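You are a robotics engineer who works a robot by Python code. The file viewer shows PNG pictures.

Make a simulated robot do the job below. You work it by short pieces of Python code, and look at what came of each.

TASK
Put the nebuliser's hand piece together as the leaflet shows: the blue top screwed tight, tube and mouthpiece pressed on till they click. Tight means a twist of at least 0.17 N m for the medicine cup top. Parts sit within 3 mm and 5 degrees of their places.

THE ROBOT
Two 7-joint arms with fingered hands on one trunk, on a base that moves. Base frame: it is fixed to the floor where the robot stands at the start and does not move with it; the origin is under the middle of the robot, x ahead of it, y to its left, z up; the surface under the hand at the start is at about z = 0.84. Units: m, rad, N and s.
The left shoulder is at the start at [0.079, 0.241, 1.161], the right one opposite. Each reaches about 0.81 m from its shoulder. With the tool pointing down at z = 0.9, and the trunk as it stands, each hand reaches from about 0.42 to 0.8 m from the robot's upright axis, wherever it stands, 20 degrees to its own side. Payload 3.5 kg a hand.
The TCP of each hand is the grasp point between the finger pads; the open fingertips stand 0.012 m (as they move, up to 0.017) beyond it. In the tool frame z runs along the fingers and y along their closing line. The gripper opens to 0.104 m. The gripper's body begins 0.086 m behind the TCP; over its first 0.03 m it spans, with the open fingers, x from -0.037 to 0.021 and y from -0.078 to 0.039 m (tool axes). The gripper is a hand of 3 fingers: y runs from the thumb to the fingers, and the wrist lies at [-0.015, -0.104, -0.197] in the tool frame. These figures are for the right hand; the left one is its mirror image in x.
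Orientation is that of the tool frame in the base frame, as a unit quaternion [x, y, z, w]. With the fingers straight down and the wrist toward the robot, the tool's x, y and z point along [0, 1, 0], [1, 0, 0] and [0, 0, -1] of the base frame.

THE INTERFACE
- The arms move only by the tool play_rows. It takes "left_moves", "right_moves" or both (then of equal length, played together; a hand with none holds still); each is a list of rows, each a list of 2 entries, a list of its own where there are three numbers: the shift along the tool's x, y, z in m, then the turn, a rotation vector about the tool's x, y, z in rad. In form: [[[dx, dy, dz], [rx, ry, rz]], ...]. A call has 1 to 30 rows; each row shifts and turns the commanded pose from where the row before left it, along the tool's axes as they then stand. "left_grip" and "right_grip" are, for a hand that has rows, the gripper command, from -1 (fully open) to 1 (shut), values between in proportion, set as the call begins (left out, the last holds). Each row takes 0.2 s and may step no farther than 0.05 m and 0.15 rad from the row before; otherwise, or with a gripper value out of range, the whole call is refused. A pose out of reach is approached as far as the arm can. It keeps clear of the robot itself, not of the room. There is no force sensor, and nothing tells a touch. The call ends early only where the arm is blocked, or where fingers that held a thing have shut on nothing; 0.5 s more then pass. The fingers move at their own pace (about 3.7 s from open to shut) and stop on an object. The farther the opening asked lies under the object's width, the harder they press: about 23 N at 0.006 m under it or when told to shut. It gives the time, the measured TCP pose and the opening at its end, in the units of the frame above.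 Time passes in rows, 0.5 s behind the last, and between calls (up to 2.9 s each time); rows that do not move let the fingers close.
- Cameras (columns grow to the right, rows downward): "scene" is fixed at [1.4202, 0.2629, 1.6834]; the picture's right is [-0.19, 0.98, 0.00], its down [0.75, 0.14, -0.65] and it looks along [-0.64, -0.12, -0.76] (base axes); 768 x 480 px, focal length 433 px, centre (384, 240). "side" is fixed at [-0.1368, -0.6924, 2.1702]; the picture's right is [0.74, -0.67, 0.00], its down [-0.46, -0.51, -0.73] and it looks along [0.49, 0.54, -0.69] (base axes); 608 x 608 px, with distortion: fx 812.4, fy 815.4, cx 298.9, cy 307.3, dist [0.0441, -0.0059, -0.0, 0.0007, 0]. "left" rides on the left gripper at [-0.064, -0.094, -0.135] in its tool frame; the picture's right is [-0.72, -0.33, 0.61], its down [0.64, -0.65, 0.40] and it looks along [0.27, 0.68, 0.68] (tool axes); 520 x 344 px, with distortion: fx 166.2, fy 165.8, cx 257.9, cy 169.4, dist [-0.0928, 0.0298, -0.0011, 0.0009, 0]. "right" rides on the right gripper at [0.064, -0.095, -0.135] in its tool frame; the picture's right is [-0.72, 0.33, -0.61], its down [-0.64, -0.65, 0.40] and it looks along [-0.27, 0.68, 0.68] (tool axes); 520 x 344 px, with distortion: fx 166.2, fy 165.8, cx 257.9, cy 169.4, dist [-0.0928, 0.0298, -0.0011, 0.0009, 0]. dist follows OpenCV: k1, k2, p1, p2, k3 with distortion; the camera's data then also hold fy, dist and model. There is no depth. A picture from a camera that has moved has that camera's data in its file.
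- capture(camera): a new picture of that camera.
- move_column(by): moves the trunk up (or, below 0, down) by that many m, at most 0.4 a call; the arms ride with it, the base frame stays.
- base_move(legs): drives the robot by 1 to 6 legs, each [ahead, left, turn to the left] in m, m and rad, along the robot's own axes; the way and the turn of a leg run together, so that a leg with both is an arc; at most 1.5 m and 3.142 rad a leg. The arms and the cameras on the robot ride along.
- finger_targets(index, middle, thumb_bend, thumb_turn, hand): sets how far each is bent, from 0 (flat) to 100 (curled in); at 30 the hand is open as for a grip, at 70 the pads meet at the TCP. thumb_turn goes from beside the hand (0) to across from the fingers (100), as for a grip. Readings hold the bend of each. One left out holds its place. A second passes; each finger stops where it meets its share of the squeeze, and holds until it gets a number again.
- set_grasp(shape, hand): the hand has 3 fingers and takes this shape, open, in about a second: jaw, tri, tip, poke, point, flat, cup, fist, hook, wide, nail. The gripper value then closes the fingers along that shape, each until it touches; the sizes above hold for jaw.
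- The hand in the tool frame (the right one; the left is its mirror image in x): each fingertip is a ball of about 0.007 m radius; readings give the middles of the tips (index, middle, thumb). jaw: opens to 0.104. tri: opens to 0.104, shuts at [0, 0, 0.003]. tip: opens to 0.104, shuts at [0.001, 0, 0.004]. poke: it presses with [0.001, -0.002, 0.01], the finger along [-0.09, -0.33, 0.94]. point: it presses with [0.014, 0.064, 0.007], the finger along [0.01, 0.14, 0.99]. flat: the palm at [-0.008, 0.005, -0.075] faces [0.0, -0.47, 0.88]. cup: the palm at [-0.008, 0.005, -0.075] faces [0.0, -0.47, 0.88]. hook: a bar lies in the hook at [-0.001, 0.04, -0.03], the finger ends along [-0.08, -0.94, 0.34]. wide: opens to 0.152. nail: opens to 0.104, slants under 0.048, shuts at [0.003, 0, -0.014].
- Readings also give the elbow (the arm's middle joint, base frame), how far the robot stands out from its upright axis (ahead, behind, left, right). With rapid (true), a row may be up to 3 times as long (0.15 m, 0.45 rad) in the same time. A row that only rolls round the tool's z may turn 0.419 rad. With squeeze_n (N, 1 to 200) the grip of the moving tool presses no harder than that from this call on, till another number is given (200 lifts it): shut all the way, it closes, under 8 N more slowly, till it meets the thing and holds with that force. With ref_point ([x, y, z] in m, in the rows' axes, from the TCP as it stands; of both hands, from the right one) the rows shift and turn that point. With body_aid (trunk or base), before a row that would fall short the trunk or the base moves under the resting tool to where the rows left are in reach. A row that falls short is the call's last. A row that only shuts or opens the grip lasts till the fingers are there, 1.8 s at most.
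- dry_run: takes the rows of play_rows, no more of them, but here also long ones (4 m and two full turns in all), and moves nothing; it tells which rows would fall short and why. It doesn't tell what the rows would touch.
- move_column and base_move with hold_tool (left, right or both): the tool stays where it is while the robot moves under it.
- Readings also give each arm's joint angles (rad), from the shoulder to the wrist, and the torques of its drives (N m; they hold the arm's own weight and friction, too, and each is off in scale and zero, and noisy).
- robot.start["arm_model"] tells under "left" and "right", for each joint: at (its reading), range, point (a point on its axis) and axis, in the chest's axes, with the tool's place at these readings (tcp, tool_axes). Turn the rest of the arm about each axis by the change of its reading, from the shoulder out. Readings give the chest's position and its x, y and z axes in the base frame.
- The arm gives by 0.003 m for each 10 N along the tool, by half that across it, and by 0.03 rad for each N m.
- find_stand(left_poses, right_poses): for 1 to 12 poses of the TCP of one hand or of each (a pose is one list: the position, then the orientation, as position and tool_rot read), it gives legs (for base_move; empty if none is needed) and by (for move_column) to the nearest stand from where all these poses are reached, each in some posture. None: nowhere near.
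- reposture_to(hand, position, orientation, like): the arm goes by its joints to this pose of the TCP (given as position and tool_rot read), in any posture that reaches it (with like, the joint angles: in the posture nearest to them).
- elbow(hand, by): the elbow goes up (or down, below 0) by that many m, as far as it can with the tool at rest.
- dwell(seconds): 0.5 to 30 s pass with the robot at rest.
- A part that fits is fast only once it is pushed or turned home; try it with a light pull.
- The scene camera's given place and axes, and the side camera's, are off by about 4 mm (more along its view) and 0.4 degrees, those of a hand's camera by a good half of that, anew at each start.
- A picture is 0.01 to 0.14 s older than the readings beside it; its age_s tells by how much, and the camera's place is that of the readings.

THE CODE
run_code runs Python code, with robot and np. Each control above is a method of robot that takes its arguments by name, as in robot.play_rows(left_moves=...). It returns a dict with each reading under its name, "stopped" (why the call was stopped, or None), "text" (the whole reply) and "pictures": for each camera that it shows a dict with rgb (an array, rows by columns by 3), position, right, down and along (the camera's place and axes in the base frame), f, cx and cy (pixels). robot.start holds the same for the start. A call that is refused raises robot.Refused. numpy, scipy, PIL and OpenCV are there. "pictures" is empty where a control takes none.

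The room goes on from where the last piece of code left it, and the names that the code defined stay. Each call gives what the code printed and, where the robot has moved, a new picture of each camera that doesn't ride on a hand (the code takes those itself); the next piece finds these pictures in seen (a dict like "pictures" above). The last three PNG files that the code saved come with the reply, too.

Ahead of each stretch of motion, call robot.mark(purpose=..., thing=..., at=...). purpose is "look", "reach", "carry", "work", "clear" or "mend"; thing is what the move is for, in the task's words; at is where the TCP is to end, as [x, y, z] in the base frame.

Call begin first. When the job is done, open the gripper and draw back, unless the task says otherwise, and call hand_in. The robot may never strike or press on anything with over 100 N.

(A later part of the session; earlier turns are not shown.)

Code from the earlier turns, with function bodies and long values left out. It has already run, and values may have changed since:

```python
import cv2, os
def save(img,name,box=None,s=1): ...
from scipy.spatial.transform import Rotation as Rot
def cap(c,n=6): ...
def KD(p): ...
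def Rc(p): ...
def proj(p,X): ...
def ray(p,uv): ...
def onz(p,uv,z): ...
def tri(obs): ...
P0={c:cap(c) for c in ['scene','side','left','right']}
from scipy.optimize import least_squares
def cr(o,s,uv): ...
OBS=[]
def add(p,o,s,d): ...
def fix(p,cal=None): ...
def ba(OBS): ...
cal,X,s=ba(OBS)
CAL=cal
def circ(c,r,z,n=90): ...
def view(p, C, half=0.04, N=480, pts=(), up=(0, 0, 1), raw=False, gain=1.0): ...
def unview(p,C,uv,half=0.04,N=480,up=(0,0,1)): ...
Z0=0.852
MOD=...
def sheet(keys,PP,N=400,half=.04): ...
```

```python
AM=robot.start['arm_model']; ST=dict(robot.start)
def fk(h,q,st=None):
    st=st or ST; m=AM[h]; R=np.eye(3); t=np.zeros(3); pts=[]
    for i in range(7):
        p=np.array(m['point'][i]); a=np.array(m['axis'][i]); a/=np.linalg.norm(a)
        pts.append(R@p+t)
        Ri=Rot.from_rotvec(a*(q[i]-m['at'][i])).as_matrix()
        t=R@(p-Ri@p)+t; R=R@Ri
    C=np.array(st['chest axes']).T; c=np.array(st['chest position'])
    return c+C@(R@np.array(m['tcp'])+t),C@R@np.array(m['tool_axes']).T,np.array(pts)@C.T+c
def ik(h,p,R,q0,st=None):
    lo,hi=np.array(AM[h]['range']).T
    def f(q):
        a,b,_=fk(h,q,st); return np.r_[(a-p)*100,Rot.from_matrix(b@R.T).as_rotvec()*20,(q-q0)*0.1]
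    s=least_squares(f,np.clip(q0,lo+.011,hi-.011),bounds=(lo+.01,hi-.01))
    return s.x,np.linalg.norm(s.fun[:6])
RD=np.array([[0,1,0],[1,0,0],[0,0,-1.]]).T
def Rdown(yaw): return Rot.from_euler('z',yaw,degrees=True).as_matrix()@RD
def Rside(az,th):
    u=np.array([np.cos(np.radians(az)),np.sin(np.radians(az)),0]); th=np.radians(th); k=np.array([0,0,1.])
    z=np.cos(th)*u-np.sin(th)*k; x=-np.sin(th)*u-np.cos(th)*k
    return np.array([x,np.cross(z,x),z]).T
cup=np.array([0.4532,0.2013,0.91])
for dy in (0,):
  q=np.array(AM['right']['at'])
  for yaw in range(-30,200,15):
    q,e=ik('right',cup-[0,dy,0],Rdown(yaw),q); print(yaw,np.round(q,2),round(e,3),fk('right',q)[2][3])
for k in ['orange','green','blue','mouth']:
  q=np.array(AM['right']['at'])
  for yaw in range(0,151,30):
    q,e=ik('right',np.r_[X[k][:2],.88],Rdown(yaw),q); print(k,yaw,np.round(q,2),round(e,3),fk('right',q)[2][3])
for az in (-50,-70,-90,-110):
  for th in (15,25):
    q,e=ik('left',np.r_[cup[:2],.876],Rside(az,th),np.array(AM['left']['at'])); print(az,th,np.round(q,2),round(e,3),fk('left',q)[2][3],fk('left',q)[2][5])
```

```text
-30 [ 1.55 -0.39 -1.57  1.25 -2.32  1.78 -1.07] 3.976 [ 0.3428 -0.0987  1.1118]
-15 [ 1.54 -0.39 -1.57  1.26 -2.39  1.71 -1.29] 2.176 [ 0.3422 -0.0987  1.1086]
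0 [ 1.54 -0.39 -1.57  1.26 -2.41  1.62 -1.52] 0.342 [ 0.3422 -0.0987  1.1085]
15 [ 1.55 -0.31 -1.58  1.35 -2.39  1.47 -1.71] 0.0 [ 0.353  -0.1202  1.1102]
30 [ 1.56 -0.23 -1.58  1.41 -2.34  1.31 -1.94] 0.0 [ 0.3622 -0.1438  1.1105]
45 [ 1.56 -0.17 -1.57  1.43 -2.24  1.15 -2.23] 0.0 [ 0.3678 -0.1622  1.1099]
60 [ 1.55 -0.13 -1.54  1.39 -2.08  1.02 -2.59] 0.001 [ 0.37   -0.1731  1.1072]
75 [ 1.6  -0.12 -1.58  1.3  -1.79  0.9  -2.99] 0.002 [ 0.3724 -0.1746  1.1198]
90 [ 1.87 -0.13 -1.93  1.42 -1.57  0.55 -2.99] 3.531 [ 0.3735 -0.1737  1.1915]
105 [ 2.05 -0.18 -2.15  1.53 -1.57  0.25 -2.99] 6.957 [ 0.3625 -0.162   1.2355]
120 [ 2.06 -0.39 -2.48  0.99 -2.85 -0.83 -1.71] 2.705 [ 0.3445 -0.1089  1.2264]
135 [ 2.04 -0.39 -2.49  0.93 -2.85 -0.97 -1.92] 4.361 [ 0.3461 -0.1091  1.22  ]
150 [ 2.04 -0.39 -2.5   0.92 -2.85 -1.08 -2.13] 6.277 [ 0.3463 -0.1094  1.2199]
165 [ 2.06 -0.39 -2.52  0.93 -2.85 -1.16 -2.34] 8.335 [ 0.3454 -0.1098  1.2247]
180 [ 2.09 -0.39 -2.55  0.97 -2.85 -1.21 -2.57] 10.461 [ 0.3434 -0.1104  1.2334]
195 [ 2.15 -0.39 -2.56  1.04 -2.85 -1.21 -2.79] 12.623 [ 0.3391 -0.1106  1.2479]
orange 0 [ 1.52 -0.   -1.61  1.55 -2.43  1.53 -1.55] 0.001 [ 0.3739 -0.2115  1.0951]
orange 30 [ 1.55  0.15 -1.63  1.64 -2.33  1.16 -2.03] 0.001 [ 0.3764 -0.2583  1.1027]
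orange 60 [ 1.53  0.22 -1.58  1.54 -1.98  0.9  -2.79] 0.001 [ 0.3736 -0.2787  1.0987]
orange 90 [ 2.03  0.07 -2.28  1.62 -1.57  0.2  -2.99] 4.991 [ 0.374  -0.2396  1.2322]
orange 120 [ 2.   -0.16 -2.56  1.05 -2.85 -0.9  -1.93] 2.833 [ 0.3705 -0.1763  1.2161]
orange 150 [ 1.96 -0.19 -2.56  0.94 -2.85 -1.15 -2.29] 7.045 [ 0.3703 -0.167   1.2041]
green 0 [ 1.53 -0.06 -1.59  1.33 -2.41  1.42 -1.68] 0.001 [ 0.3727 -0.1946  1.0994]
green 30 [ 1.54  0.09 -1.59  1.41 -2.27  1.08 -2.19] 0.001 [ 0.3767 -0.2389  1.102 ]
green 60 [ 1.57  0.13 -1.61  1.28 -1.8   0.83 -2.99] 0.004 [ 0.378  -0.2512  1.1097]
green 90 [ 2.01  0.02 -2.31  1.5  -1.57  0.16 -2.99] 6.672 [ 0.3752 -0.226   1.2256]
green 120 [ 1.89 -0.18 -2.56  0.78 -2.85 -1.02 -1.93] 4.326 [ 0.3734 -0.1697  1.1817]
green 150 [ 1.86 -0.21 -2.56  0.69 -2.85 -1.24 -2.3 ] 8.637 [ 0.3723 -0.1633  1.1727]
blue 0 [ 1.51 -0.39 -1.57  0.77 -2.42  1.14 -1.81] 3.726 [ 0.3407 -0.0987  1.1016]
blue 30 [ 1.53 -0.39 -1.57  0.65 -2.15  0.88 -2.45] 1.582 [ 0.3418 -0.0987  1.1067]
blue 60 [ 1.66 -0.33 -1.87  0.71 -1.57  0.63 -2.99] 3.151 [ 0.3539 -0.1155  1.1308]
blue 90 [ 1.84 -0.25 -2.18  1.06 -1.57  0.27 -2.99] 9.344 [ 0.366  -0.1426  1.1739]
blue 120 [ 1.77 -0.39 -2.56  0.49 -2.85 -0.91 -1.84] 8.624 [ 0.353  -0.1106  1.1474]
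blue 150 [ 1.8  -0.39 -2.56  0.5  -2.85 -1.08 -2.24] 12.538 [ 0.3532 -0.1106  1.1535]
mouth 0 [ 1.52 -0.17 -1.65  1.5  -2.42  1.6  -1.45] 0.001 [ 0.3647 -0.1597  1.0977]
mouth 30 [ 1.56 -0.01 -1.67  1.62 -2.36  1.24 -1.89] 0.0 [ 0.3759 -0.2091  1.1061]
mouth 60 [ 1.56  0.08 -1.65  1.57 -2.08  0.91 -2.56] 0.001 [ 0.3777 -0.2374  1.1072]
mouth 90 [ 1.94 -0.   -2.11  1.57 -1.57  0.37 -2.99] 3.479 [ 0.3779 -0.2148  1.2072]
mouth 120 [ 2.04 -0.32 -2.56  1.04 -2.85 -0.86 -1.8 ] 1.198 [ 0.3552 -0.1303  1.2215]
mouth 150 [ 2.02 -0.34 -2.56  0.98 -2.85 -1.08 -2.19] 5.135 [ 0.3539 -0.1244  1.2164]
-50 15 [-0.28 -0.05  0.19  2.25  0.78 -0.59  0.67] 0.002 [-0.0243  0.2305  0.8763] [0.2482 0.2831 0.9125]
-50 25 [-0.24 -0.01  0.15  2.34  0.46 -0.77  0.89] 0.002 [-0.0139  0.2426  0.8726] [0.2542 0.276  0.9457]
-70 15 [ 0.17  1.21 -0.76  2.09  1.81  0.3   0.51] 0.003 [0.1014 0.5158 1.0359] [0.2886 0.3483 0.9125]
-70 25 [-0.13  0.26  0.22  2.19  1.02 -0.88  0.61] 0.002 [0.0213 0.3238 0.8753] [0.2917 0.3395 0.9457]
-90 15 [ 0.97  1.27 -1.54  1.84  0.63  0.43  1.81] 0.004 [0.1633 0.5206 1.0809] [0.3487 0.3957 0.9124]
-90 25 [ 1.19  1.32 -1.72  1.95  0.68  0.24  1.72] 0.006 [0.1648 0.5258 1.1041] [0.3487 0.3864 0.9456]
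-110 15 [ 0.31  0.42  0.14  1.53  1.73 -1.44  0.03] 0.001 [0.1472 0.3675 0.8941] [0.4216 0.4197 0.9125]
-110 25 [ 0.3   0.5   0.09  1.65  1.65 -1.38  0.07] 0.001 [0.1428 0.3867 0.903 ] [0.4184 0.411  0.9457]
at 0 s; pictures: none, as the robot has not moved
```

```python
def yawrange(h,p,q0,y0=30,st=None,verbose=False):
    q0,e=ik(h,p,Rdown(y0),q0,st)
    if e>.05: return None
    out=[]
    for sg in(-1,1):
        q=q0.copy();y=y0
        while abs(y-y0)<260:
            q2,e=ik(h,p,Rdown(y+sg*10),q,st)
            if e>.05: break
            y+=sg*10;q=q2
            if verbose: print(y,np.round(q,2),fk(h,q,st)[2][3])
        out.append(y)
    return out
qa=np.array([1.56,-0.23,-1.58,1.41,-2.34,1.31,-1.94]); qb=np.array([1.56,-0.23,-1.58,1.41,.8,-1.31,1.2])
for dx,dy in [(0,0),(0,.1),(0,.2),(0,.3),(-.05,.25)]:
    print(dx,dy,[(k,yawrange('right',np.r_[X[k][:2],z]-[dx,dy,0],qa),yawrange('right',np.r_[X[k][:2],z]-[dx,dy,0],qb)) for k,z in [('rim',.91),('blue',.87)]])
yawrange('right',cup-[0,.22,0],qa,verbose=True)
yawrange('right',cup-[0,.22,0],qb,verbose=True)
# room: table corners, bin, pillar
print(onz(fix(P0['left']),[(285,335)],.846),onz(fix(P0['right']),[(134,304)],.846))
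print('bin',onz(fix(P0['left']),[(222,315)],0.0),'pillar',onz(fix(P0['side']),[(75,312),(99,298)],0))
print('board',tri([(fix(P0['right']),(228,154)),(fix(P0['left']),(343,91)),(fix(P0['side']),(412,399))]))
```

```text
0 0 [('rim', [10, 70], [10, 120]), ('blue', None, None)]
0 0.1 [('rim', [-50, 70], [-50, 160]), ('blue', [-20, 50], [-20, 80])]
0 0.2 [('rim', [-230, 70], [-100, 240]), ('blue', [-60, 50], [-60, 100])]
0 0.3 [('rim', [-230, 60], [-80, 240]), ('blue', [-90, 40], [-90, 110])]
-0.05 0.25 [('rim', [-230, 60], [-120, 220]), ('blue', [-50, 40], [-50, 80])]
20 [ 1.55  0.46 -1.58  2.12 -2.38  1.43 -1.78] [ 0.3579 -0.3485  1.1093]
10 [ 1.54  0.4  -1.57  2.11 -2.41  1.57 -1.62] [ 0.3631 -0.3314  1.1053]
0 [ 1.53  0.34 -1.56  2.08 -2.41  1.71 -1.46] [ 0.3675 -0.313   1.1009]
-10 [ 1.51  0.27 -1.55  2.04 -2.4   1.83 -1.32] [ 0.3705 -0.2942  1.0957]
-20 [ 1.49  0.21 -1.53  1.98 -2.39  1.95 -1.18] [ 0.372  -0.2757  1.0898]
-30 [ 1.54  0.16 -1.57  1.91 -2.29  2.   -1.  ] [ 0.3765 -0.2586  1.1037]
-40 [ 1.63  0.1  -1.64  1.83 -2.14  2.   -0.8 ] [ 0.3805 -0.2419  1.1257]
-50 [ 1.68  0.05 -1.69  1.74 -2.01  2.   -0.63] [ 0.3815 -0.2262  1.1408]
-60 [ 1.72  0.   -1.73  1.65 -1.89  2.   -0.49] [ 0.381  -0.2122  1.1511]
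-70 [ 1.74 -0.04 -1.75  1.55 -1.78  2.   -0.36] [ 0.3798 -0.2     1.1579]
-80 [ 1.76 -0.07 -1.78  1.45 -1.67  2.   -0.24] [ 0.3783 -0.1897  1.1621]
-90 [ 1.77 -0.1  -1.79  1.36 -1.57  2.   -0.13] [ 0.3767 -0.1813  1.1643]
-100 [ 1.77 -0.13 -1.81  1.27 -1.48  2.   -0.02] [ 0.3753 -0.1749  1.1648]
-110 [ 1.77 -0.14 -1.82  1.18 -1.39  2.    0.08] [ 0.3743 -0.1705  1.1638]
-120 [ 1.76 -0.15 -1.81  1.1  -1.31  2.    0.19] [ 0.3739 -0.1685  1.1612]
-130 [ 1.74 -0.14 -1.8   1.03 -1.25  2.    0.31] [ 0.374  -0.1693  1.1569]
-140 [ 1.73 -0.13 -1.78  0.98 -1.2   1.99  0.44] [ 0.3748 -0.1727  1.1529]
-150 [ 1.71 -0.11 -1.76  0.95 -1.14  1.96  0.57] [ 0.3761 -0.1791  1.1496]
-160 [ 1.7  -0.08 -1.74  0.95 -1.09  1.92  0.72] [ 0.3778 -0.1889  1.1469]
-170 [ 1.7  -0.03 -1.72  0.96 -1.04  1.87  0.86] [ 0.3796 -0.2019  1.1449]
-180 [ 1.69  0.02 -1.7   1.   -1.    1.8   1.01] [ 0.3812 -0.2179  1.1433]
-190 [ 1.68  0.08 -1.68  1.06 -0.97  1.71  1.16] [ 0.3819 -0.2362  1.1422]
-200 [ 1.68  0.15 -1.67  1.14 -0.95  1.61  1.31] [ 0.3815 -0.256   1.1416]
-210 [ 1.68  0.21 -1.67  1.22 -0.94  1.5   1.47] [ 0.3798 -0.2765  1.1416]
-220 [ 1.68  0.28 -1.67  1.31 -0.94  1.37  1.62] [ 0.3767 -0.2967  1.1425]
-230 [ 1.69  0.35 -1.68  1.41 -0.96  1.25  1.79] [ 0.3725 -0.316   1.1447]
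40 [ 1.58  0.55 -1.59  2.1  -2.26  1.14 -2.17] [ 0.3476 -0.3749  1.1175]
50 [ 1.59  0.58 -1.6   2.06 -2.14  1.02 -2.41] [ 0.3441 -0.3828  1.1215]
60 [ 1.6   0.6  -1.6   2.01 -1.99  0.93 -2.68] [ 0.3423 -0.3867  1.1242]
70 [ 1.59  0.6  -1.58  1.94 -1.81  0.89 -2.98] [ 0.3422 -0.3867  1.1233]
20 [ 1.55  0.46 -1.58  2.12  0.76 -1.43  1.36] [ 0.3579 -0.3483  1.1091]
10 [ 1.54  0.4  -1.57  2.11  0.73 -1.57  1.52] [ 0.3631 -0.3313  1.1051]
0 [ 1.53  0.34 -1.56  2.08  0.73 -1.71  1.68] [ 0.3675 -0.3128  1.1006]
-10 [ 1.51  0.27 -1.55  2.04  0.74 -1.83  1.82] [ 0.3705 -0.294   1.0954]
-20 [ 1.49  0.21 -1.53  1.98  0.75 -1.95  1.96] [ 0.3719 -0.2755  1.0895]
-30 [ 1.54  0.15 -1.57  1.91  0.85 -2.    2.15] [ 0.3765 -0.2585  1.1036]
-40 [ 1.63  0.1  -1.64  1.83  1.   -2.    2.35] [ 0.3805 -0.2418  1.1256]
-50 [ 1.68  0.05 -1.69  1.74  1.13 -2.    2.51] [ 0.3815 -0.2261  1.1407]
-60 [ 1.72  0.   -1.73  1.65  1.25 -2.    2.66] [ 0.381  -0.2121  1.151 ]
-70 [ 1.74 -0.04 -1.75  1.55  1.37 -2.    2.78] [ 0.3798 -0.1999  1.1578]
-80 [ 1.76 -0.08 -1.78  1.45  1.47 -2.    2.9 ] [ 0.3782 -0.1896  1.162 ]
-90 [ 1.92 -0.16 -1.99  1.36  1.77 -1.82  2.99] [ 0.3703 -0.1676  1.2048]
-100 [ 2.09 -0.29 -2.26  1.26  2.13 -1.64  2.99] [ 0.3512 -0.1343  1.2427]
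-110 [ 2.15 -0.38 -2.44  1.18  2.4  -1.58  2.99] [ 0.3385 -0.1123  1.252 ]
40 [ 1.58  0.55 -1.59  2.1   0.88 -1.14  0.97] [ 0.3476 -0.3747  1.1173]
50 [ 1.59  0.58 -1.59  2.06  1.   -1.02  0.73] [ 0.3441 -0.3826  1.1213]
60 [ 1.6   0.6  -1.6   2.01  1.15 -0.93  0.46] [ 0.3423 -0.3866  1.124 ]
70 [ 1.59  0.6  -1.58  1.94  1.33 -0.89  0.16] [ 0.3422 -0.3866  1.1232]
80 [ 1.57  0.58 -1.55  1.87  1.51 -0.91 -0.14] [ 0.3436 -0.3827  1.1185]
90 [ 1.55  0.56 -1.51  1.78  1.66 -0.97 -0.43] [ 0.3466 -0.375   1.1122]
100 [ 1.53  0.51 -1.47  1.69  1.78 -1.06 -0.68] [ 0.3509 -0.3638  1.1068]
110 [ 1.52  0.46 -1.44  1.6   1.87 -1.17 -0.89] [ 0.3562 -0.3497  1.1033]
120 [ 1.51  0.41 -1.43  1.5   1.93 -1.28 -1.09] [ 0.3618 -0.3333  1.1019]
130 [ 1.52  0.34 -1.42  1.4   1.97 -1.4  -1.27] [ 0.3672 -0.3151  1.1022]
140 [ 1.53  0.28 -1.42  1.31  2.   -1.51 -1.44] [ 0.3719 -0.2957  1.1039]
150 [ 1.54  0.21 -1.43  1.22  2.   -1.62 -1.6 ] [ 0.3755 -0.2756  1.1066]
160 [ 1.55  0.14 -1.45  1.14  2.   -1.72 -1.76] [ 0.3778 -0.2555  1.11  ]
170 [ 1.57  0.08 -1.47  1.06  1.98 -1.82 -1.92] [ 0.3788 -0.2362  1.1137]
180 [ 1.58  0.02 -1.49  1.    1.96 -1.9  -2.08] [ 0.3786 -0.2184  1.1175]
190 [ 1.6  -0.03 -1.52  0.96  1.92 -1.96 -2.23] [ 0.3775 -0.2029  1.1211]
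200 [ 1.63 -0.07 -1.59  0.95  1.92 -2.   -2.39] [ 0.3767 -0.1903  1.1291]
210 [ 1.68 -0.11 -1.69  0.95  1.94 -2.   -2.55] [ 0.3758 -0.1802  1.1414]
220 [ 1.72 -0.13 -1.76  0.98  1.93 -2.   -2.7 ] [ 0.3748 -0.173   1.1504]
230 [ 1.74 -0.14 -1.8   1.03  1.89 -2.   -2.83] [ 0.374  -0.1691  1.1568]
240 [ 1.76 -0.15 -1.82  1.1   1.83 -1.99 -2.95] [ 0.3738 -0.1682  1.1616]
[[0.3025 0.5191 0.846 ]] [[ 0.3324 -0.0407  0.846 ]]
bin [[0.5327 1.6663 0.    ]] pillar [[0.7344 1.5693 0.    ]
 [0.8451 1.5758 0.    ]]
board (array([ 0.7942, -0.0154,  0.8344]), [array([-0.2,  0.6]), array([-0.5, -0.2]), array([ 0. , -0.3])])
at 0 s; pictures: none, as the robot has not moved
```

```python
def show(r):
    print('t',r['time'],'stopped',r['stopped'])
    for h in('left','right'):
        print(h,r[h+'_position'],r[h+'_tool_rot'],'w',r[h+'_grip_width'],r[h+'_bend'],'\n  tips',r[h+'_fingertips'],'\n  q',r[h+'_joint angles'],'tq',r[h+'_joint torques'])
    print('base',r['robot x, y, heading'],'chest',r['chest position'])
robot.mark(purpose='reach',thing='nebuliser parts on the mat',at=[0.472,0.185,1.161])
r=robot.base_move(legs=[[0,0.22,0]]); ST=r; print(r['text'])
def capn(c,n=4):
    p=cap(c,n); p['name']=c; return p
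P1={c:capn(c) for c in ['scene','side','left','right']}
for c in('left','right'): print(c,P1[c]['position'],P1[c]['position']-P0[c]['position'],Rot.from_matrix(Rc(P1[c]).T@Rc(P0[c])).as_rotvec())
def marks(p,keys,N=300,half=.03): return np.hstack([view(p,X[k],half,N,[X[k]]) for k in keys])
save(np.vstack([marks(P1[c],['noz','orange','green','blue','mouth']) for c in('left','right','side')]),'a.png')
```

```text
time: 2.0
left_position: [0.4238, 0.5079, 1.148]
left_tool_rot: [0.708, 0.706, -0.001, 0.0]
left_grip_width: 0.1036
left_shape: jaw
left_bend: [30.0, 30.0, 30.0, 97.0]
left_fingertips: [[-0.0062, 0.0577, 0.0031], [0.0112, 0.0593, 0.0032], [0.0, -0.0596, 0.0029]]
left_joint angles: [1.525, 1.028, -0.532, 2.224, 1.388, -2.011, 0.935]
left_joint torques: [9.0, 1.76, 3.99, -1.27, -0.44, 0.41, 0.02]
left_elbow: [0.2514, 0.7107, 1.1506]
right_position: [0.4716, 0.1836, 1.1613]
right_tool_rot: [0.707, 0.707, -0.001, -0.001]
right_grip_width: 0.1036
right_shape: jaw
right_bend: [30.0, 30.0, 30.0, 97.0]
right_fingertips: [[0.0053, 0.0587, 0.0031], [-0.0108, 0.0587, 0.0047], [0.0004, -0.059, 0.0025]]
right_joint angles: [1.965, 0.297, -1.143, 1.838, -1.899, 1.944, -1.751]
right_joint torques: [10.41, 0.03, 4.5, -1.59, -0.39, 0.0, -0.06]
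right_elbow: [0.367, -0.0838, 1.2404]
trunk travel left (down, up): [-0.258, 0.496]
robot x, y, heading: [-0.0005, 0.2175, -0.003]
stands out: [0.547, 0.24, 0.568, 0.367]
chest position: [0.0586, 0.2199, 1.1641]
chest axes: [[0.9865, -0.0016, -0.1635], [0.0015, 1.0, -0.0004], [0.1635, 0.0001, 0.9865]]
left [0.33   0.4448 1.2824] [0.0006 0.2203 0.0001] [ 0.0006  0.0008 -0.0025]
right [0.3775 0.2474 1.2947] [-0.0013  0.2176  0.001 ] [-0.0004  0.0001 -0.0023]
at 2 s; pictures: scene, side, a.png
```

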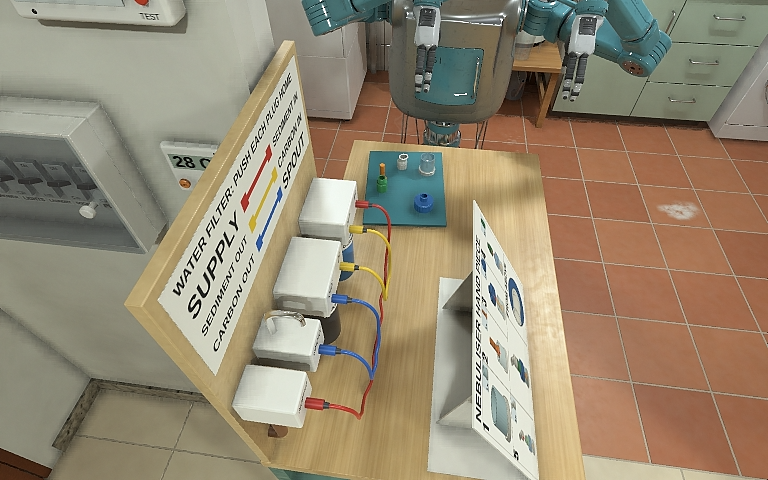

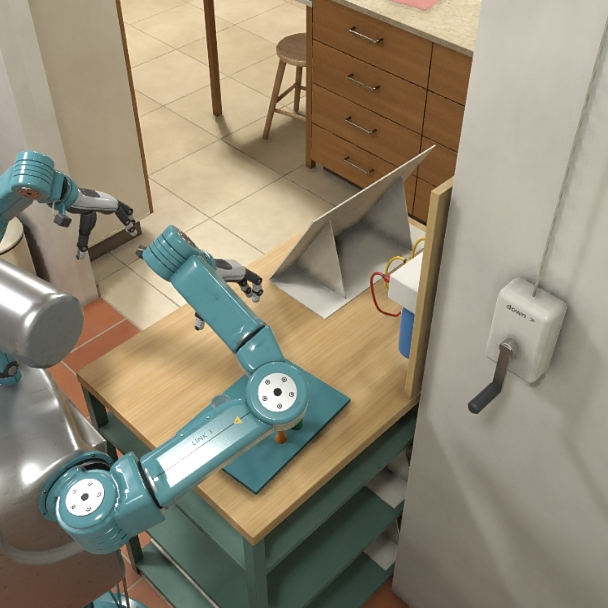

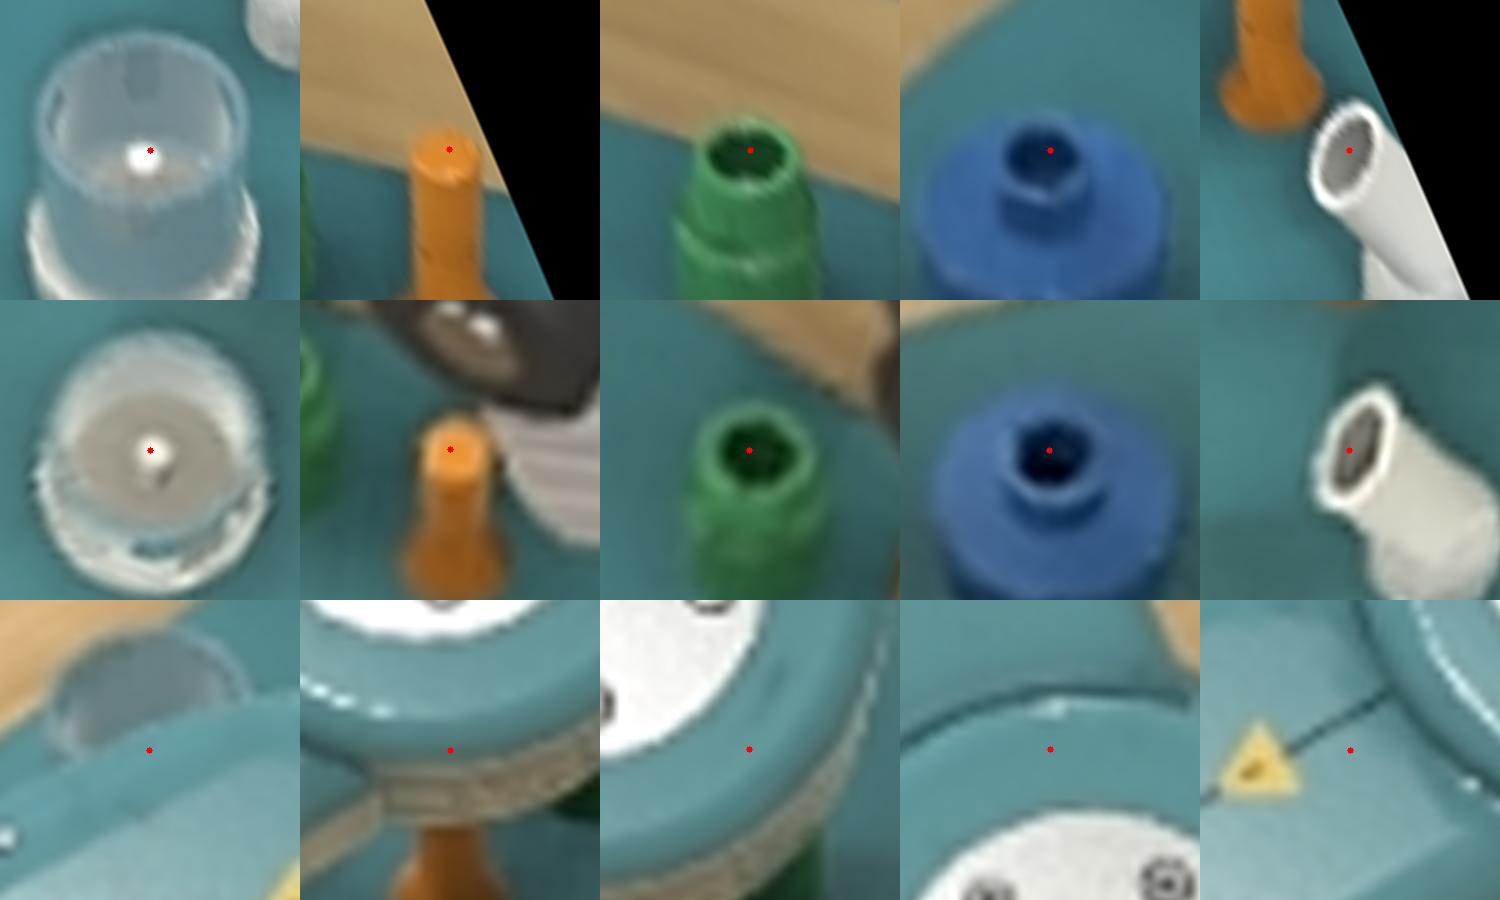

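```python
def addv(p,d,half=.03,N=300):
    for k,uv in d.items(): OBS.append((p,k,unview(p,X[k],uv,half,N)))
addv(P1['left'],dict(noz=(143,157),orange=(445,157),green=(746,157),blue=(1043,157),mouth=(1348,156)))
addv(P1['right'],dict(noz=(153,452),orange=(455,451),green=(755,451),blue=(1053,453),mouth=(1357,450)))
def fix(p,cal=None,dv=None):
    v=(cal or CAL)[p['name']]+(dv if dv is not None else p.get('dv',0))
    R=Rc(p); q=dict(p)
    q['position']=np.array(p['position'])+R.T@v[:3]
    q['right'],q['down'],q['along']=Rot.from_rotvec(v[3:]).as_matrix()@R
    return q
def ba():
    global CAL,X
    names=sorted(set(k for _,k,_ in OBS)); cams=list(CAL)
    pics=list({id(p):p for p,_,_ in OBS if p['name'] in('left','right')}.values()); ix={id(p):i for i,p in enumerate(pics)}
    X0=[X[n] if n in X else tri([(p,uv) for p,k,uv in OBS if k==n])[0] for n in names]; n3=3*len(names)
    def res(v):
        cal={c:v[6*i:6*i+6] for i,c in enumerate(cams)}
        XX=dict(zip(names,v[24:24+n3].reshape(-1,3))); D=v[24+n3:].reshape(-1,6)
        F={}
        for p,_,_ in OBS:
            if id(p) not in F: F[id(p)]=fix(p,cal,D[ix[id(p)]] if id(p) in ix else np.zeros(6))
        r=[(proj(F[id(p)],XX[k])[0]-uv)/0.2 for p,k,uv in OBS]
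        for c in cams:
            s=np.array([.003,.003,.005,.005,.005,.005]) if c in('scene','side') else np.array([.0015,.0015,.002,.004,.004,.003])
            r.append(cal[c]/s)
        r.append((D/np.array([.0008]*3+[.001]*3)).ravel())
        return np.concatenate(r)
    s=least_squares(res,np.r_[np.zeros(24),np.ravel(X0),np.zeros(6*len(pics))],x_scale=0.001)
    CAL={c:s.x[6*i:6*i+6] for i,c in enumerate(cams)}; X.update(zip(names,s.x[24:24+n3].reshape(-1,3)))
    for p,d in zip(pics,s.x[24+n3:].reshape(-1,6)): p['dv']=d; print(' dv',p['name'],d)
    for k in CAL: print(k,CAL[k])
    sd=np.sqrt(np.diag(np.linalg.inv(s.jac.T@s.jac)))[24:24+n3].reshape(-1,3)
    for k,e in zip(names,sd): print(k,X[k],e)
    print('rms px',np.std(s.fun[:2*len(OBS)])*.2,'max',np.abs(s.fun[:2*len(OBS)]).max()*.2)
ba()
def meas(h,r=None):
    r=r or ST; return np.array(r[h+'_position']),Rot.from_quat(r[h+'_tool_rot']).as_matrix()
CMD={h:meas(h) for h in('left','right')}
def g(w): return float(np.clip(1-2*w/0.104,-1,1))
def path(start,wps,n,ease=True,blend=0.0):
    # poses along a polyline through wps [(p,R)], rounded corners, n rows
    ps=[start[0]]+[np.array(w[0],float) for w in wps]; Rs=[start[1]]+[w[1] for w in wps]
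    rv=[Rot.from_matrix(Rs[i+1]@Rs[i].T).as_rotvec() for i in range(len(wps))]
    L=np.array([max(np.linalg.norm(ps[i+1]-ps[i]),.15*np.linalg.norm(rv[i]),1e-6) for i in range(len(wps))]); S=np.r_[0,np.cumsum(L)]
    PS=np.array(ps); f=lambda s: np.array([np.interp(s,S,PS[:,j]) for j in range(3)])
    out=[]
    for k in range(1,n+1):
        u=k/n
        if ease: u=0.5*u+0.5*(3*u*u-2*u**3)
        s=u*S[-1]; i=min(np.searchsorted(S,s,side='right')-1,len(L)-1)
        b=min(blend,s,S[-1]-s)
        p=f(s+np.linspace(-b,b,21)).mean(axis=1)
        out.append((p,Rot.from_rotvec(rv[i]*(s-S[i])/L[i]).as_matrix()@Rs[i]))
    return out
def rows(start,poses):
    p,R=start; o=[]
    for p2,R2 in poses:
        o.append([(R.T@(p2-p)).tolist(),Rot.from_matrix(R.T@R2).as_rotvec().tolist()]); p,R=p2,R2
    return o
LOG=[]
def play(left=None,right=None,dry=False,quiet=False,**kw):
    global ST
    a={}
    for h,ps in(('left',left),('right',right)):
        if ps is not None: a[h+'_moves']=rows(CMD[h],ps)
    if dry:
        print(robot.dry_run(**a)['text']); return
    r=robot.play_rows(**a,**kw); ST=r
    for h,ps in(('left',left),('right',right)):
        if ps is not None: CMD[h]=ps[-1]
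    LOG.append(({h:CMD[h] for h in CMD},{k:v for k,v in r.items() if k!='pictures'}))
    if r['stopped']: print(r['text'])
    elif not quiet: show(r)
    for h in CMD:
        p,R=meas(h); print(h,'err mm',np.round((p-CMD[h][0])*1e3,1),'mrad',np.round(Rot.from_matrix(R@CMD[h][1].T).as_rotvec()*1e3,1), ('w %s tq %s'%(r[h+'_grip_width'],r[h+'_joint torques']) if quiet else ''))
    return r
RL=Rside(-90,20); pL=np.r_[X['rim'][:2],.877]
Lp=path(CMD['left'],[(pL-0.14*RL[:,2]+[0,0,.02],Rside(-90,30)),(pL-0.055*RL[:,2],RL)],15,blend=.05)
Rp=path(CMD['right'],[(np.r_[X['orange'][:2],.94],Rdown(55))],15)
play(Lp,Rp,dry=True)
for h,pp in(('left',Lp),('right',Rp)):
    q=np.array(ST[h+'_joint angles'])
    for p,R in pp:
        q,e=ik(h,p,R,q); print(h,p,np.round(q,2),round(e,2),fk(h,q)[2][3])
    print(np.linalg.norm(np.array(rows(CMD[h],pp)),axis=2).max(axis=0))
```

```text
dv left [-0.      0.0002  0.0003  0.0003  0.0002  0.0001]
 dv right [-0.      0.0003 -0.0002  0.0002  0.0001 -0.0001]
 dv left [ 0.0003 -0.0003 -0.0003 -0.0002 -0.0003  0.0002]
 dv right [-0.0002 -0.0004  0.     -0.0003  0.0001 -0.0001]
scene [-0.0005  0.0011 -0.0017  0.0032  0.0025 -0.0027]
side [-0.0005 -0.0001 -0.0001 -0.0005  0.0012 -0.0009]
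left [ 0.0009 -0.0006 -0.0002  0.0012 -0.0017  0.0028]
right [-0.0006 -0.0006 -0.0011 -0.0005  0.0031 -0.0021]
blue [0.599  0.2109 0.8919] [0.0018 0.0015 0.0019]
green [0.5541 0.0885 0.8957] [0.0017 0.0015 0.0019]
mouth [0.4654 0.1342 0.9038] [0.0016 0.0015 0.0018]
noz [0.4535 0.2013 0.8883] [0.0016 0.0015 0.0019]
orange [0.5086 0.0812 0.9012] [0.0017 0.0015 0.0019]
rim [0.453  0.2015 0.9023] [0.0016 0.0015 0.002 ]
rms px 0.08597845576238536 max 0.22822632420306377
right hand would fall short: row 15 (row 15: joint 7 at its end (1 is at the shoulder); short by 0.005 m and 0.017 rad; another posture of the arm reaches the last pose; with body_aid the robot looks for a place from which the rows are in reach)
left fingertips at the last pose, as now bent (base frame): [[0.511, 0.248, 0.9], [0.512, 0.253, 0.884], [0.394, 0.251, 0.895]]
right fingertips at the last pose, as now bent (base frame): [[0.537, 0.132, 0.937], [0.552, 0.123, 0.936], [0.475, 0.033, 0.938]]
left [0.4254 0.4985 1.1371] [ 1.47  1.04 -0.51  2.24  1.39 -1.95  0.97] 0.0 [0.2441 0.7135 1.1411]
left [0.4274 0.4865 1.1231] [ 1.39  1.06 -0.48  2.27  1.39 -1.87  1.01] 0.0 [0.2368 0.717  1.1302]
left [0.4298 0.4721 1.1064] [ 1.28  1.09 -0.45  2.3   1.39 -1.76  1.06] 0.0 [0.227  0.721  1.1175]
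left [0.4325 0.4558 1.0875] [ 1.16  1.11 -0.42  2.33  1.36 -1.63  1.1 ] 0.0 [0.2148 0.725  1.1036]
left [0.4355 0.4381 1.0669] [ 1.02  1.13 -0.39  2.36  1.33 -1.48  1.14] 0.0 [0.2012 0.728  1.0889]
left [0.4386 0.4193 1.0451] [ 0.86  1.13 -0.36  2.38  1.27 -1.33  1.18] 0.0 [0.1877 0.7291 1.0727]
left [0.4419 0.3999 1.0225] [ 0.71  1.12 -0.34  2.38  1.21 -1.17  1.21] 0.0 [0.1754 0.7268 1.0536]
left [0.4451 0.3803 0.9997] [ 0.57  1.07 -0.34  2.37  1.13 -1.03  1.22] 0.0 [0.1644 0.7203 1.0306]
left [0.4483 0.3608 0.9773] [ 0.46  1.   -0.36  2.34  1.07 -0.89  1.2 ] 0.0 [0.154  0.7093 1.0052]
left [0.4507 0.3406 0.957 ] [ 0.37  0.92 -0.39  2.29  1.03 -0.77  1.17] 0.0 [0.1448 0.6946 0.9801]
left [0.4522 0.3201 0.9395] [ 0.33  0.84 -0.43  2.24  0.99 -0.69  1.14] 0.0 [0.14   0.6776 0.9586]
left [0.4529 0.3    0.9249] [ 0.32  0.77 -0.47  2.19  0.94 -0.64  1.12] 0.0 [0.1384 0.6601 0.9408]
left [0.453  0.2813 0.9131] [ 0.3   0.7  -0.51  2.15  0.91 -0.6   1.1 ] 0.0 [0.1368 0.6439 0.9267]
left [0.453  0.2655 0.9034] [ 0.29  0.65 -0.54  2.12  0.89 -0.56  1.08] 0.0 [0.1355 0.6302 0.9163]
left [0.453  0.2532 0.8958] [ 0.29  0.61 -0.56  2.08  0.88 -0.53  1.07] 0.0 [0.1347 0.6199 0.9093]
[0.0303 0.1173]
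right [0.4731 0.1795 1.1525] [ 1.94  0.33 -1.14  1.87 -1.91  1.91 -1.79] 0.0 [ 0.3633 -0.0934  1.2324]
right [0.475  0.1743 1.1412] [ 1.91  0.37 -1.14  1.9  -1.92  1.87 -1.83] 0.0 [ 0.3626 -0.1043  1.2225]
right [0.4772 0.168  1.1277] [ 1.87  0.41 -1.15  1.94 -1.93  1.82 -1.89] 0.0 [ 0.3608 -0.1171  1.2109]
right [0.4798 0.161  1.1124] [ 1.82  0.46 -1.15  1.98 -1.94  1.76 -1.96] 0.0 [ 0.3576 -0.1311  1.1978]
right [0.4826 0.1533 1.0957] [ 1.78  0.51 -1.15  2.01 -1.95  1.7  -2.04] 0.0 [ 0.3529 -0.1459  1.184 ]
right [0.4855 0.1451 1.0781] [ 1.72  0.57 -1.15  2.03 -1.96  1.62 -2.13] 0.0 [ 0.3465 -0.1607  1.1699]
right [0.4886 0.1367 1.0599] [ 1.67  0.62 -1.16  2.05 -1.97  1.55 -2.23] 0.0 [ 0.3387 -0.1749  1.1563]
right [0.4917 0.1281 1.0414] [ 1.62  0.67 -1.16  2.05 -1.97  1.47 -2.34] 0.0 [ 0.33   -0.1879  1.1436]
right [0.4947 0.1197 1.0232] [ 1.57  0.72 -1.17  2.05 -1.95  1.39 -2.46] 0.0 [ 0.3211 -0.1992  1.1323]
right [0.4977 0.1115 1.0056] [ 1.53  0.76 -1.17  2.03 -1.94  1.32 -2.58] 0.0 [ 0.3125 -0.2085  1.1226]
right [0.5004 0.1038 0.9889] [ 1.48  0.79 -1.18  2.01 -1.91  1.25 -2.7 ] 0.0 [ 0.305  -0.2158  1.1144]
right [0.503  0.0968 0.9736] [ 1.45  0.81 -1.18  1.98 -1.88  1.2  -2.82] 0.0 [ 0.2987 -0.2212  1.1075]
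right [0.5053 0.0905 0.9601] [ 1.42  0.83 -1.19  1.95 -1.84  1.15 -2.93] 0.0 [ 0.2938 -0.2249  1.1018]
right [0.5072 0.0853 0.9488] [ 1.59  0.87 -1.44  1.93 -1.74  0.98 -2.99] 0.0 [ 0.292  -0.2334  1.1341]
right [0.5086 0.0812 0.94  ] [ 2.01  0.83 -2.01  1.92 -1.57  0.65 -2.99] 0.43 [ 0.2949 -0.2263  1.2106]
[0.0205 0.0799]
at 2 s; pictures: scene, side
```

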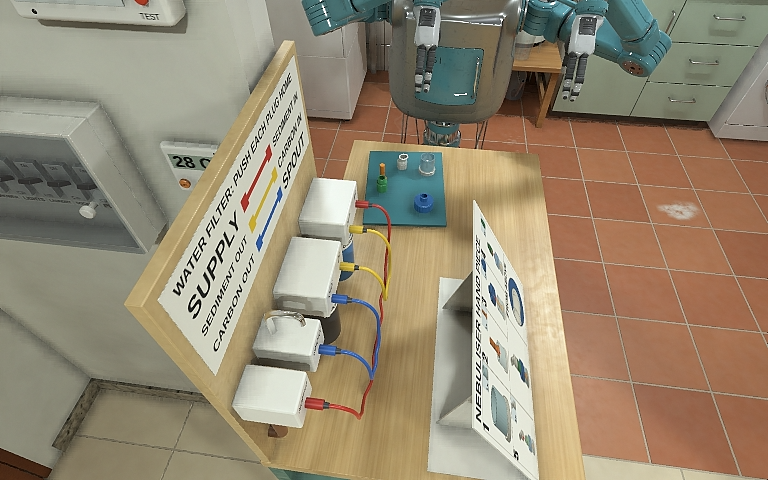

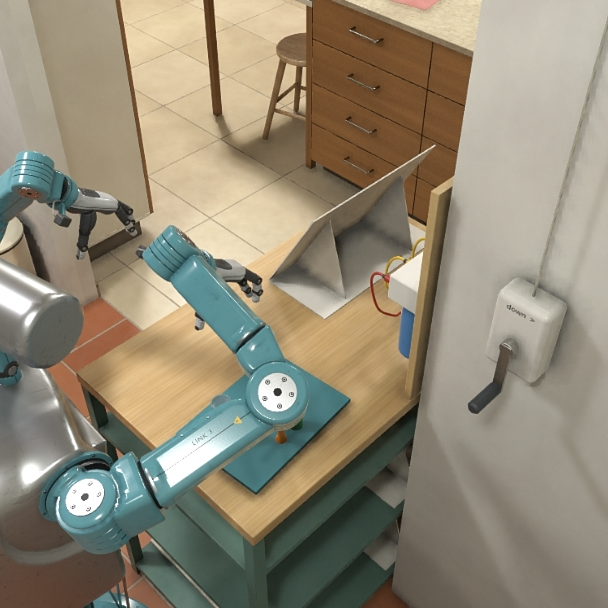

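```python
RO=Rdown(-28)
Rp=path(CMD['right'],[(np.r_[X['orange'][:2],.935]+0.002*RO[:,0],RO)],15)
d=robot.dry_run(left_moves=rows(CMD['left'],Lp),right_moves=rows(CMD['right'],Rp)); print(d['text'])
if 'fall short' not in d['text'] or 'no row' in d['text']:
    robot.mark(purpose='reach',thing='orange insert (right hand) and medicine cup (left hand)',at=np.r_[X['orange'][:2],.90].tolist())
    play(Lp,Rp,left_grip=g(.075),right_grip=g(.030))
    print(ST['left_elbow'],ST['right_elbow'])
    P2={c:capn(c) for c in ['left','right']}
    save(P2['left']['rgb'],'left.png',s=2.5); save(P2['right']['rgb'],'right.png',s=2.5)
    save(np.vstack([marks(P2[c],['rim','orange','green','blue','mouth']) for c in('left','right')]),'a.png')
```

```text
every row is in reach
left fingertips at the last pose, as now bent (base frame): [[0.511, 0.248, 0.9], [0.512, 0.253, 0.884], [0.394, 0.251, 0.895]]
right fingertips at the last pose, as now bent (base frame): [[0.564, 0.061, 0.932], [0.557, 0.045, 0.931], [0.458, 0.111, 0.933]]
t 5.4 stopped None
left [0.452, 0.2534, 0.8949] [0.58, 0.579, -0.406, 0.405] w 0.0758 [41.0, 41.0, 41.0, 99.0] 
  tips [[-0.0063, 0.0452, 0.005], [0.0111, 0.0439, 0.0046], [0.0003, -0.0456, 0.0034]] 
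  q [0.41, 0.737, -0.747, 2.086, 0.726, -0.403, 1.332] tq [6.71, 3.37, 4.27, 4.62, -0.11, 0.77, 0.0]
right [0.5103, 0.0832, 0.9348] [0.858, 0.513, 0.0, -0.001] w 0.0296 [58.0, 59.0, 59.0, 100.0] 
  tips [[0.0062, 0.0221, 0.0041], [-0.0107, 0.0221, 0.0038], [0.0, -0.0224, 0.0032]] 
  q [1.782, 0.543, -1.719, 2.002, -2.183, 1.686, -1.189] tq [10.82, -0.76, 5.03, -0.71, -0.39, 0.37, -0.03]
base [-0.0005, 0.218, -0.003] chest [0.0588, 0.2197, 1.1629]
left err mm [-1.   0.2 -0.9] mrad [ 0.6  0.3 -2. ] 
right err mm [ 0.7  0.2 -0.2] mrad [ 1.7  1.  -4.4] 
[0.1561, 0.6479, 0.9341] [0.3499, -0.1512, 1.1684]
at 5 s; pictures: scene, side, left.png, right.png, a.png
```

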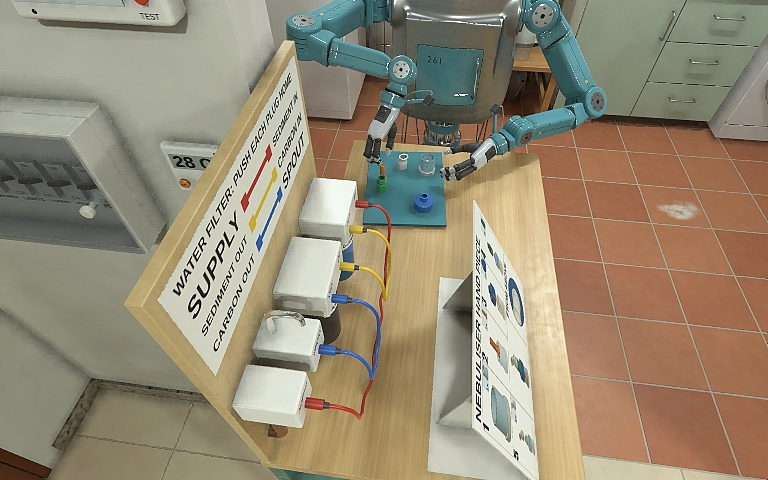

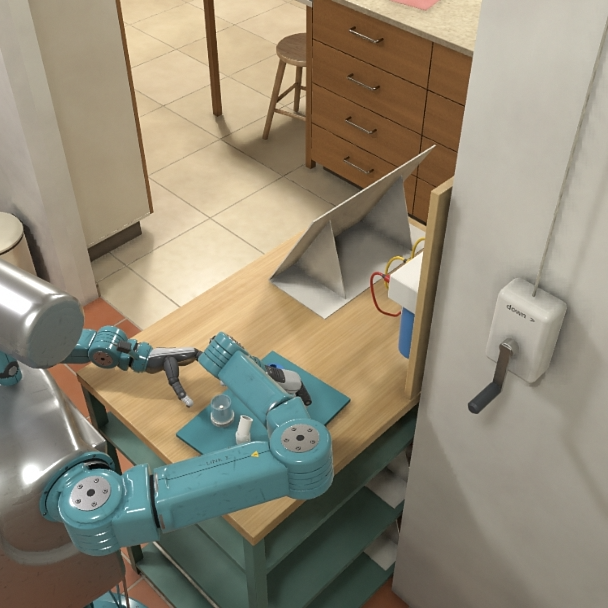

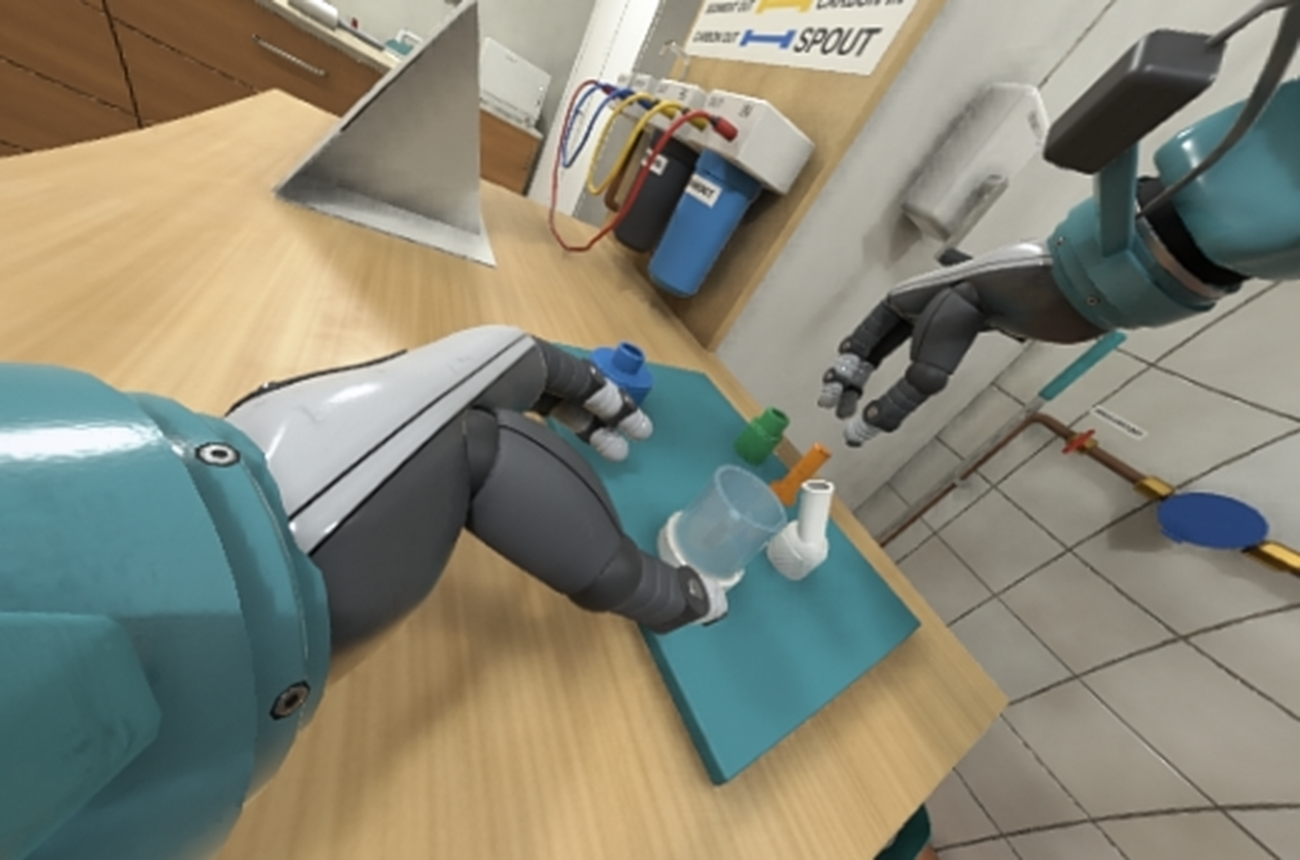

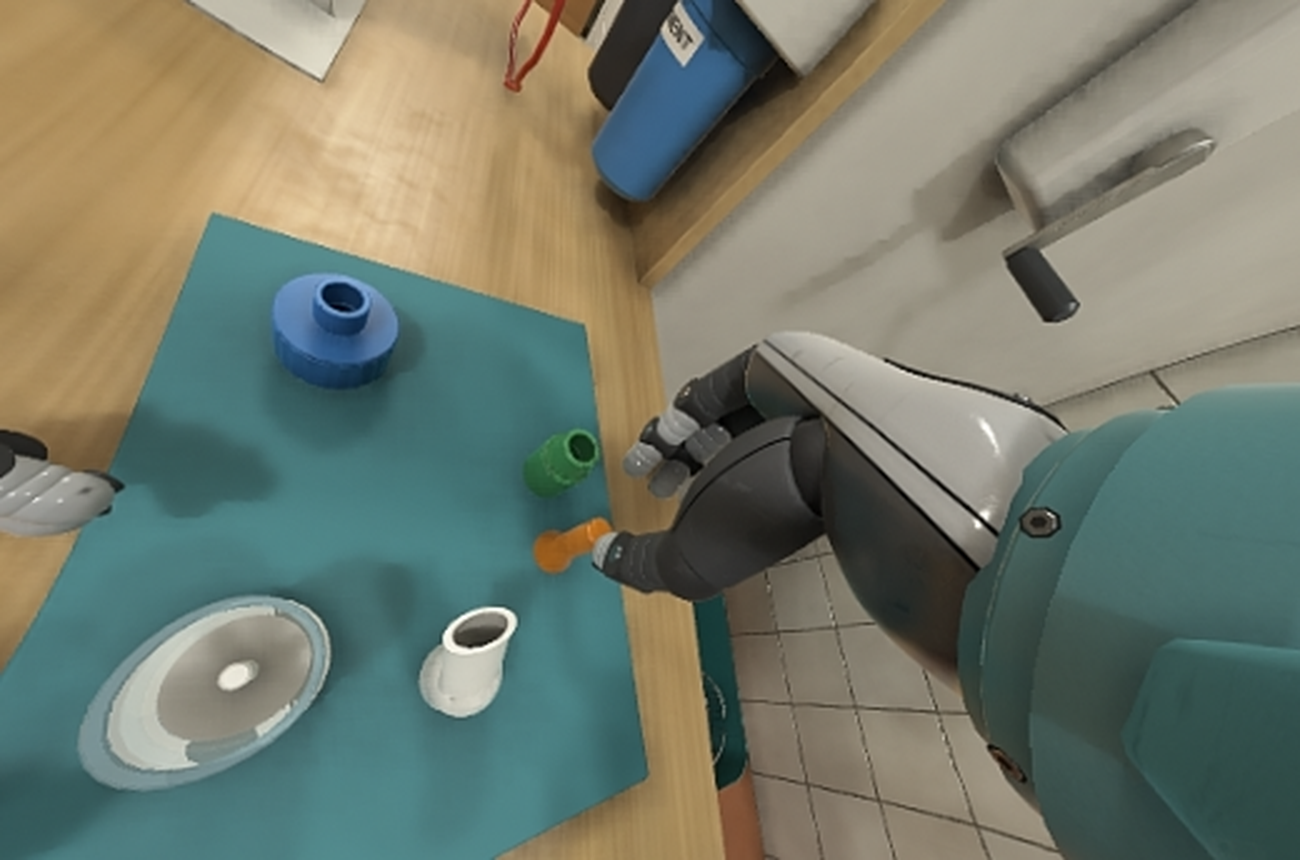

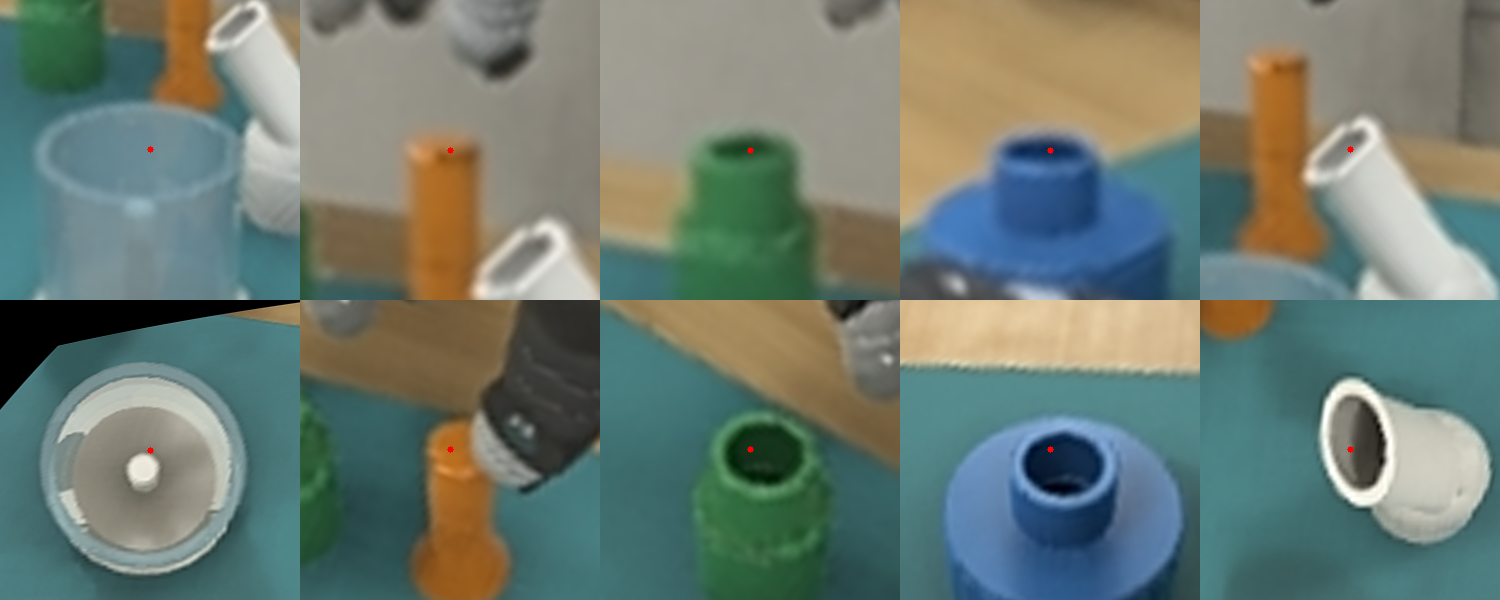

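```python
for PP,r in((P0,robot.start),(P2,ST)):
    for h in('left','right'):
        p,R=meas(h,r); print(h,R.T@(PP[h]['position']-p),(Rc(PP[h])@R).ravel())
for h in('left','right'):
    a,b,_=fk(h,ST[h+'_joint angles']); print(h,'fk-cmd',a-CMD[h][0],Rot.from_matrix(b@CMD[h][1].T).as_rotvec())
addv(P2['left'],dict(rim=(139,152),orange=(443,148),green=(744,148),blue=(1047,150),mouth=(1344,151)))
OBS.append((P2['left'],'noz',unview(P2['left'],X['rim'],(139,207),.03,300)))
addv(P2['right'],dict(rim=(143,467),orange=(460,448),green=(765,454),blue=(1064,462),mouth=(1358,442)))
OBS.append((P2['right'],'noz',unview(P2['right'],X['rim'],(143,470),.03,300)))
ba()
def tips(h):
    p,R=meas(h); return p+np.array(ST[h+'_fingertips'])@R.T
def ball(p,C,r=.007,n=24):
    d=C-fix(p)['position']; d/=np.linalg.norm(d); a=np.cross(d,[0,0,1.]); a/=np.linalg.norm(a); b=np.cross(d,a)
    t=np.linspace(0,2*np.pi,n,endpoint=False)[:,None]; return C+r*(np.cos(t)*a+np.sin(t)*b)
P2['scene']=capn('scene');P2['side']=capn('side')
save(np.vstack([np.hstack([view(P2[c],meas(h)[0],.06,520,[ball(P2[c],t) for t in tips(h)]) for c in cs]) for h,cs in(('right',('right','left','scene')),('left',('left','side','scene')))]),'a.png')
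```

```text
left [-0.065  -0.0938 -0.1341] [-0.7185 -0.3256  0.6146  0.6416 -0.6514  0.4049  0.2686  0.6853  0.677 ]
right [ 0.0663 -0.093  -0.1326] [-0.7203  0.3238 -0.6135 -0.6397 -0.6523  0.4067 -0.2685  0.6853  0.677 ]
left [-0.0624 -0.0927 -0.1355] [-0.7188 -0.326   0.614   0.6412 -0.6522  0.4043  0.2687  0.6843  0.6779]
right [ 0.0638 -0.0937 -0.1328] [-0.7187  0.3281 -0.613  -0.6418 -0.6521  0.4035 -0.2674  0.6834  0.6793]
left fk-cmd [-0.0015 -0.0001 -0.0017] [ 0.0029  0.0003 -0.002 ]
right fk-cmd [ 0.0002 -0.0005 -0.0009] [ 0.0019  0.002  -0.0036]
 dv left [ 0.0001 -0.0002  0.0004  0.      0.      0.0001]
 dv right [ 0.0001  0.0009  0.0004  0.0005 -0.0002  0.0001]
 dv left [ 0.     -0.0004 -0.0003 -0.0004 -0.0002  0.0003]
 dv right [-0.0003 -0.0002  0.0002 -0.0001  0.0002 -0.0002]
 dv left [ 0.0004  0.0008 -0.0004  0.0003  0.0002 -0.0001]
 dv right [-0.0003 -0.0012 -0.0011 -0.0003  0.0001  0.0001]
scene [-0.0006  0.0012 -0.002   0.0033  0.0031 -0.0051]
side [-0.0006  0.0001 -0.0002  0.      0.0012 -0.0009]
left [ 0.0019  0.0009 -0.0016 -0.0009  0.0009  0.0026]
right [-0.0017 -0.0018 -0.0031  0.0018 -0.0003 -0.0004]
blue [0.599  0.2105 0.891 ] [0.0013 0.001  0.0011]
green [0.5535 0.088  0.895 ] [0.0012 0.0009 0.0011]
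mouth [0.4647 0.1339 0.9029] [0.0012 0.0009 0.001 ]
noz [0.4529 0.2012 0.8876] [0.0012 0.0009 0.0011]
orange [0.5082 0.0807 0.9005] [0.0012 0.0009 0.001 ]
rim [0.453  0.201  0.9008] [0.0012 0.0009 0.001 ]
rms px 0.13145534378366494 max 0.5780710707533672
at 5 s; pictures: a.png
```

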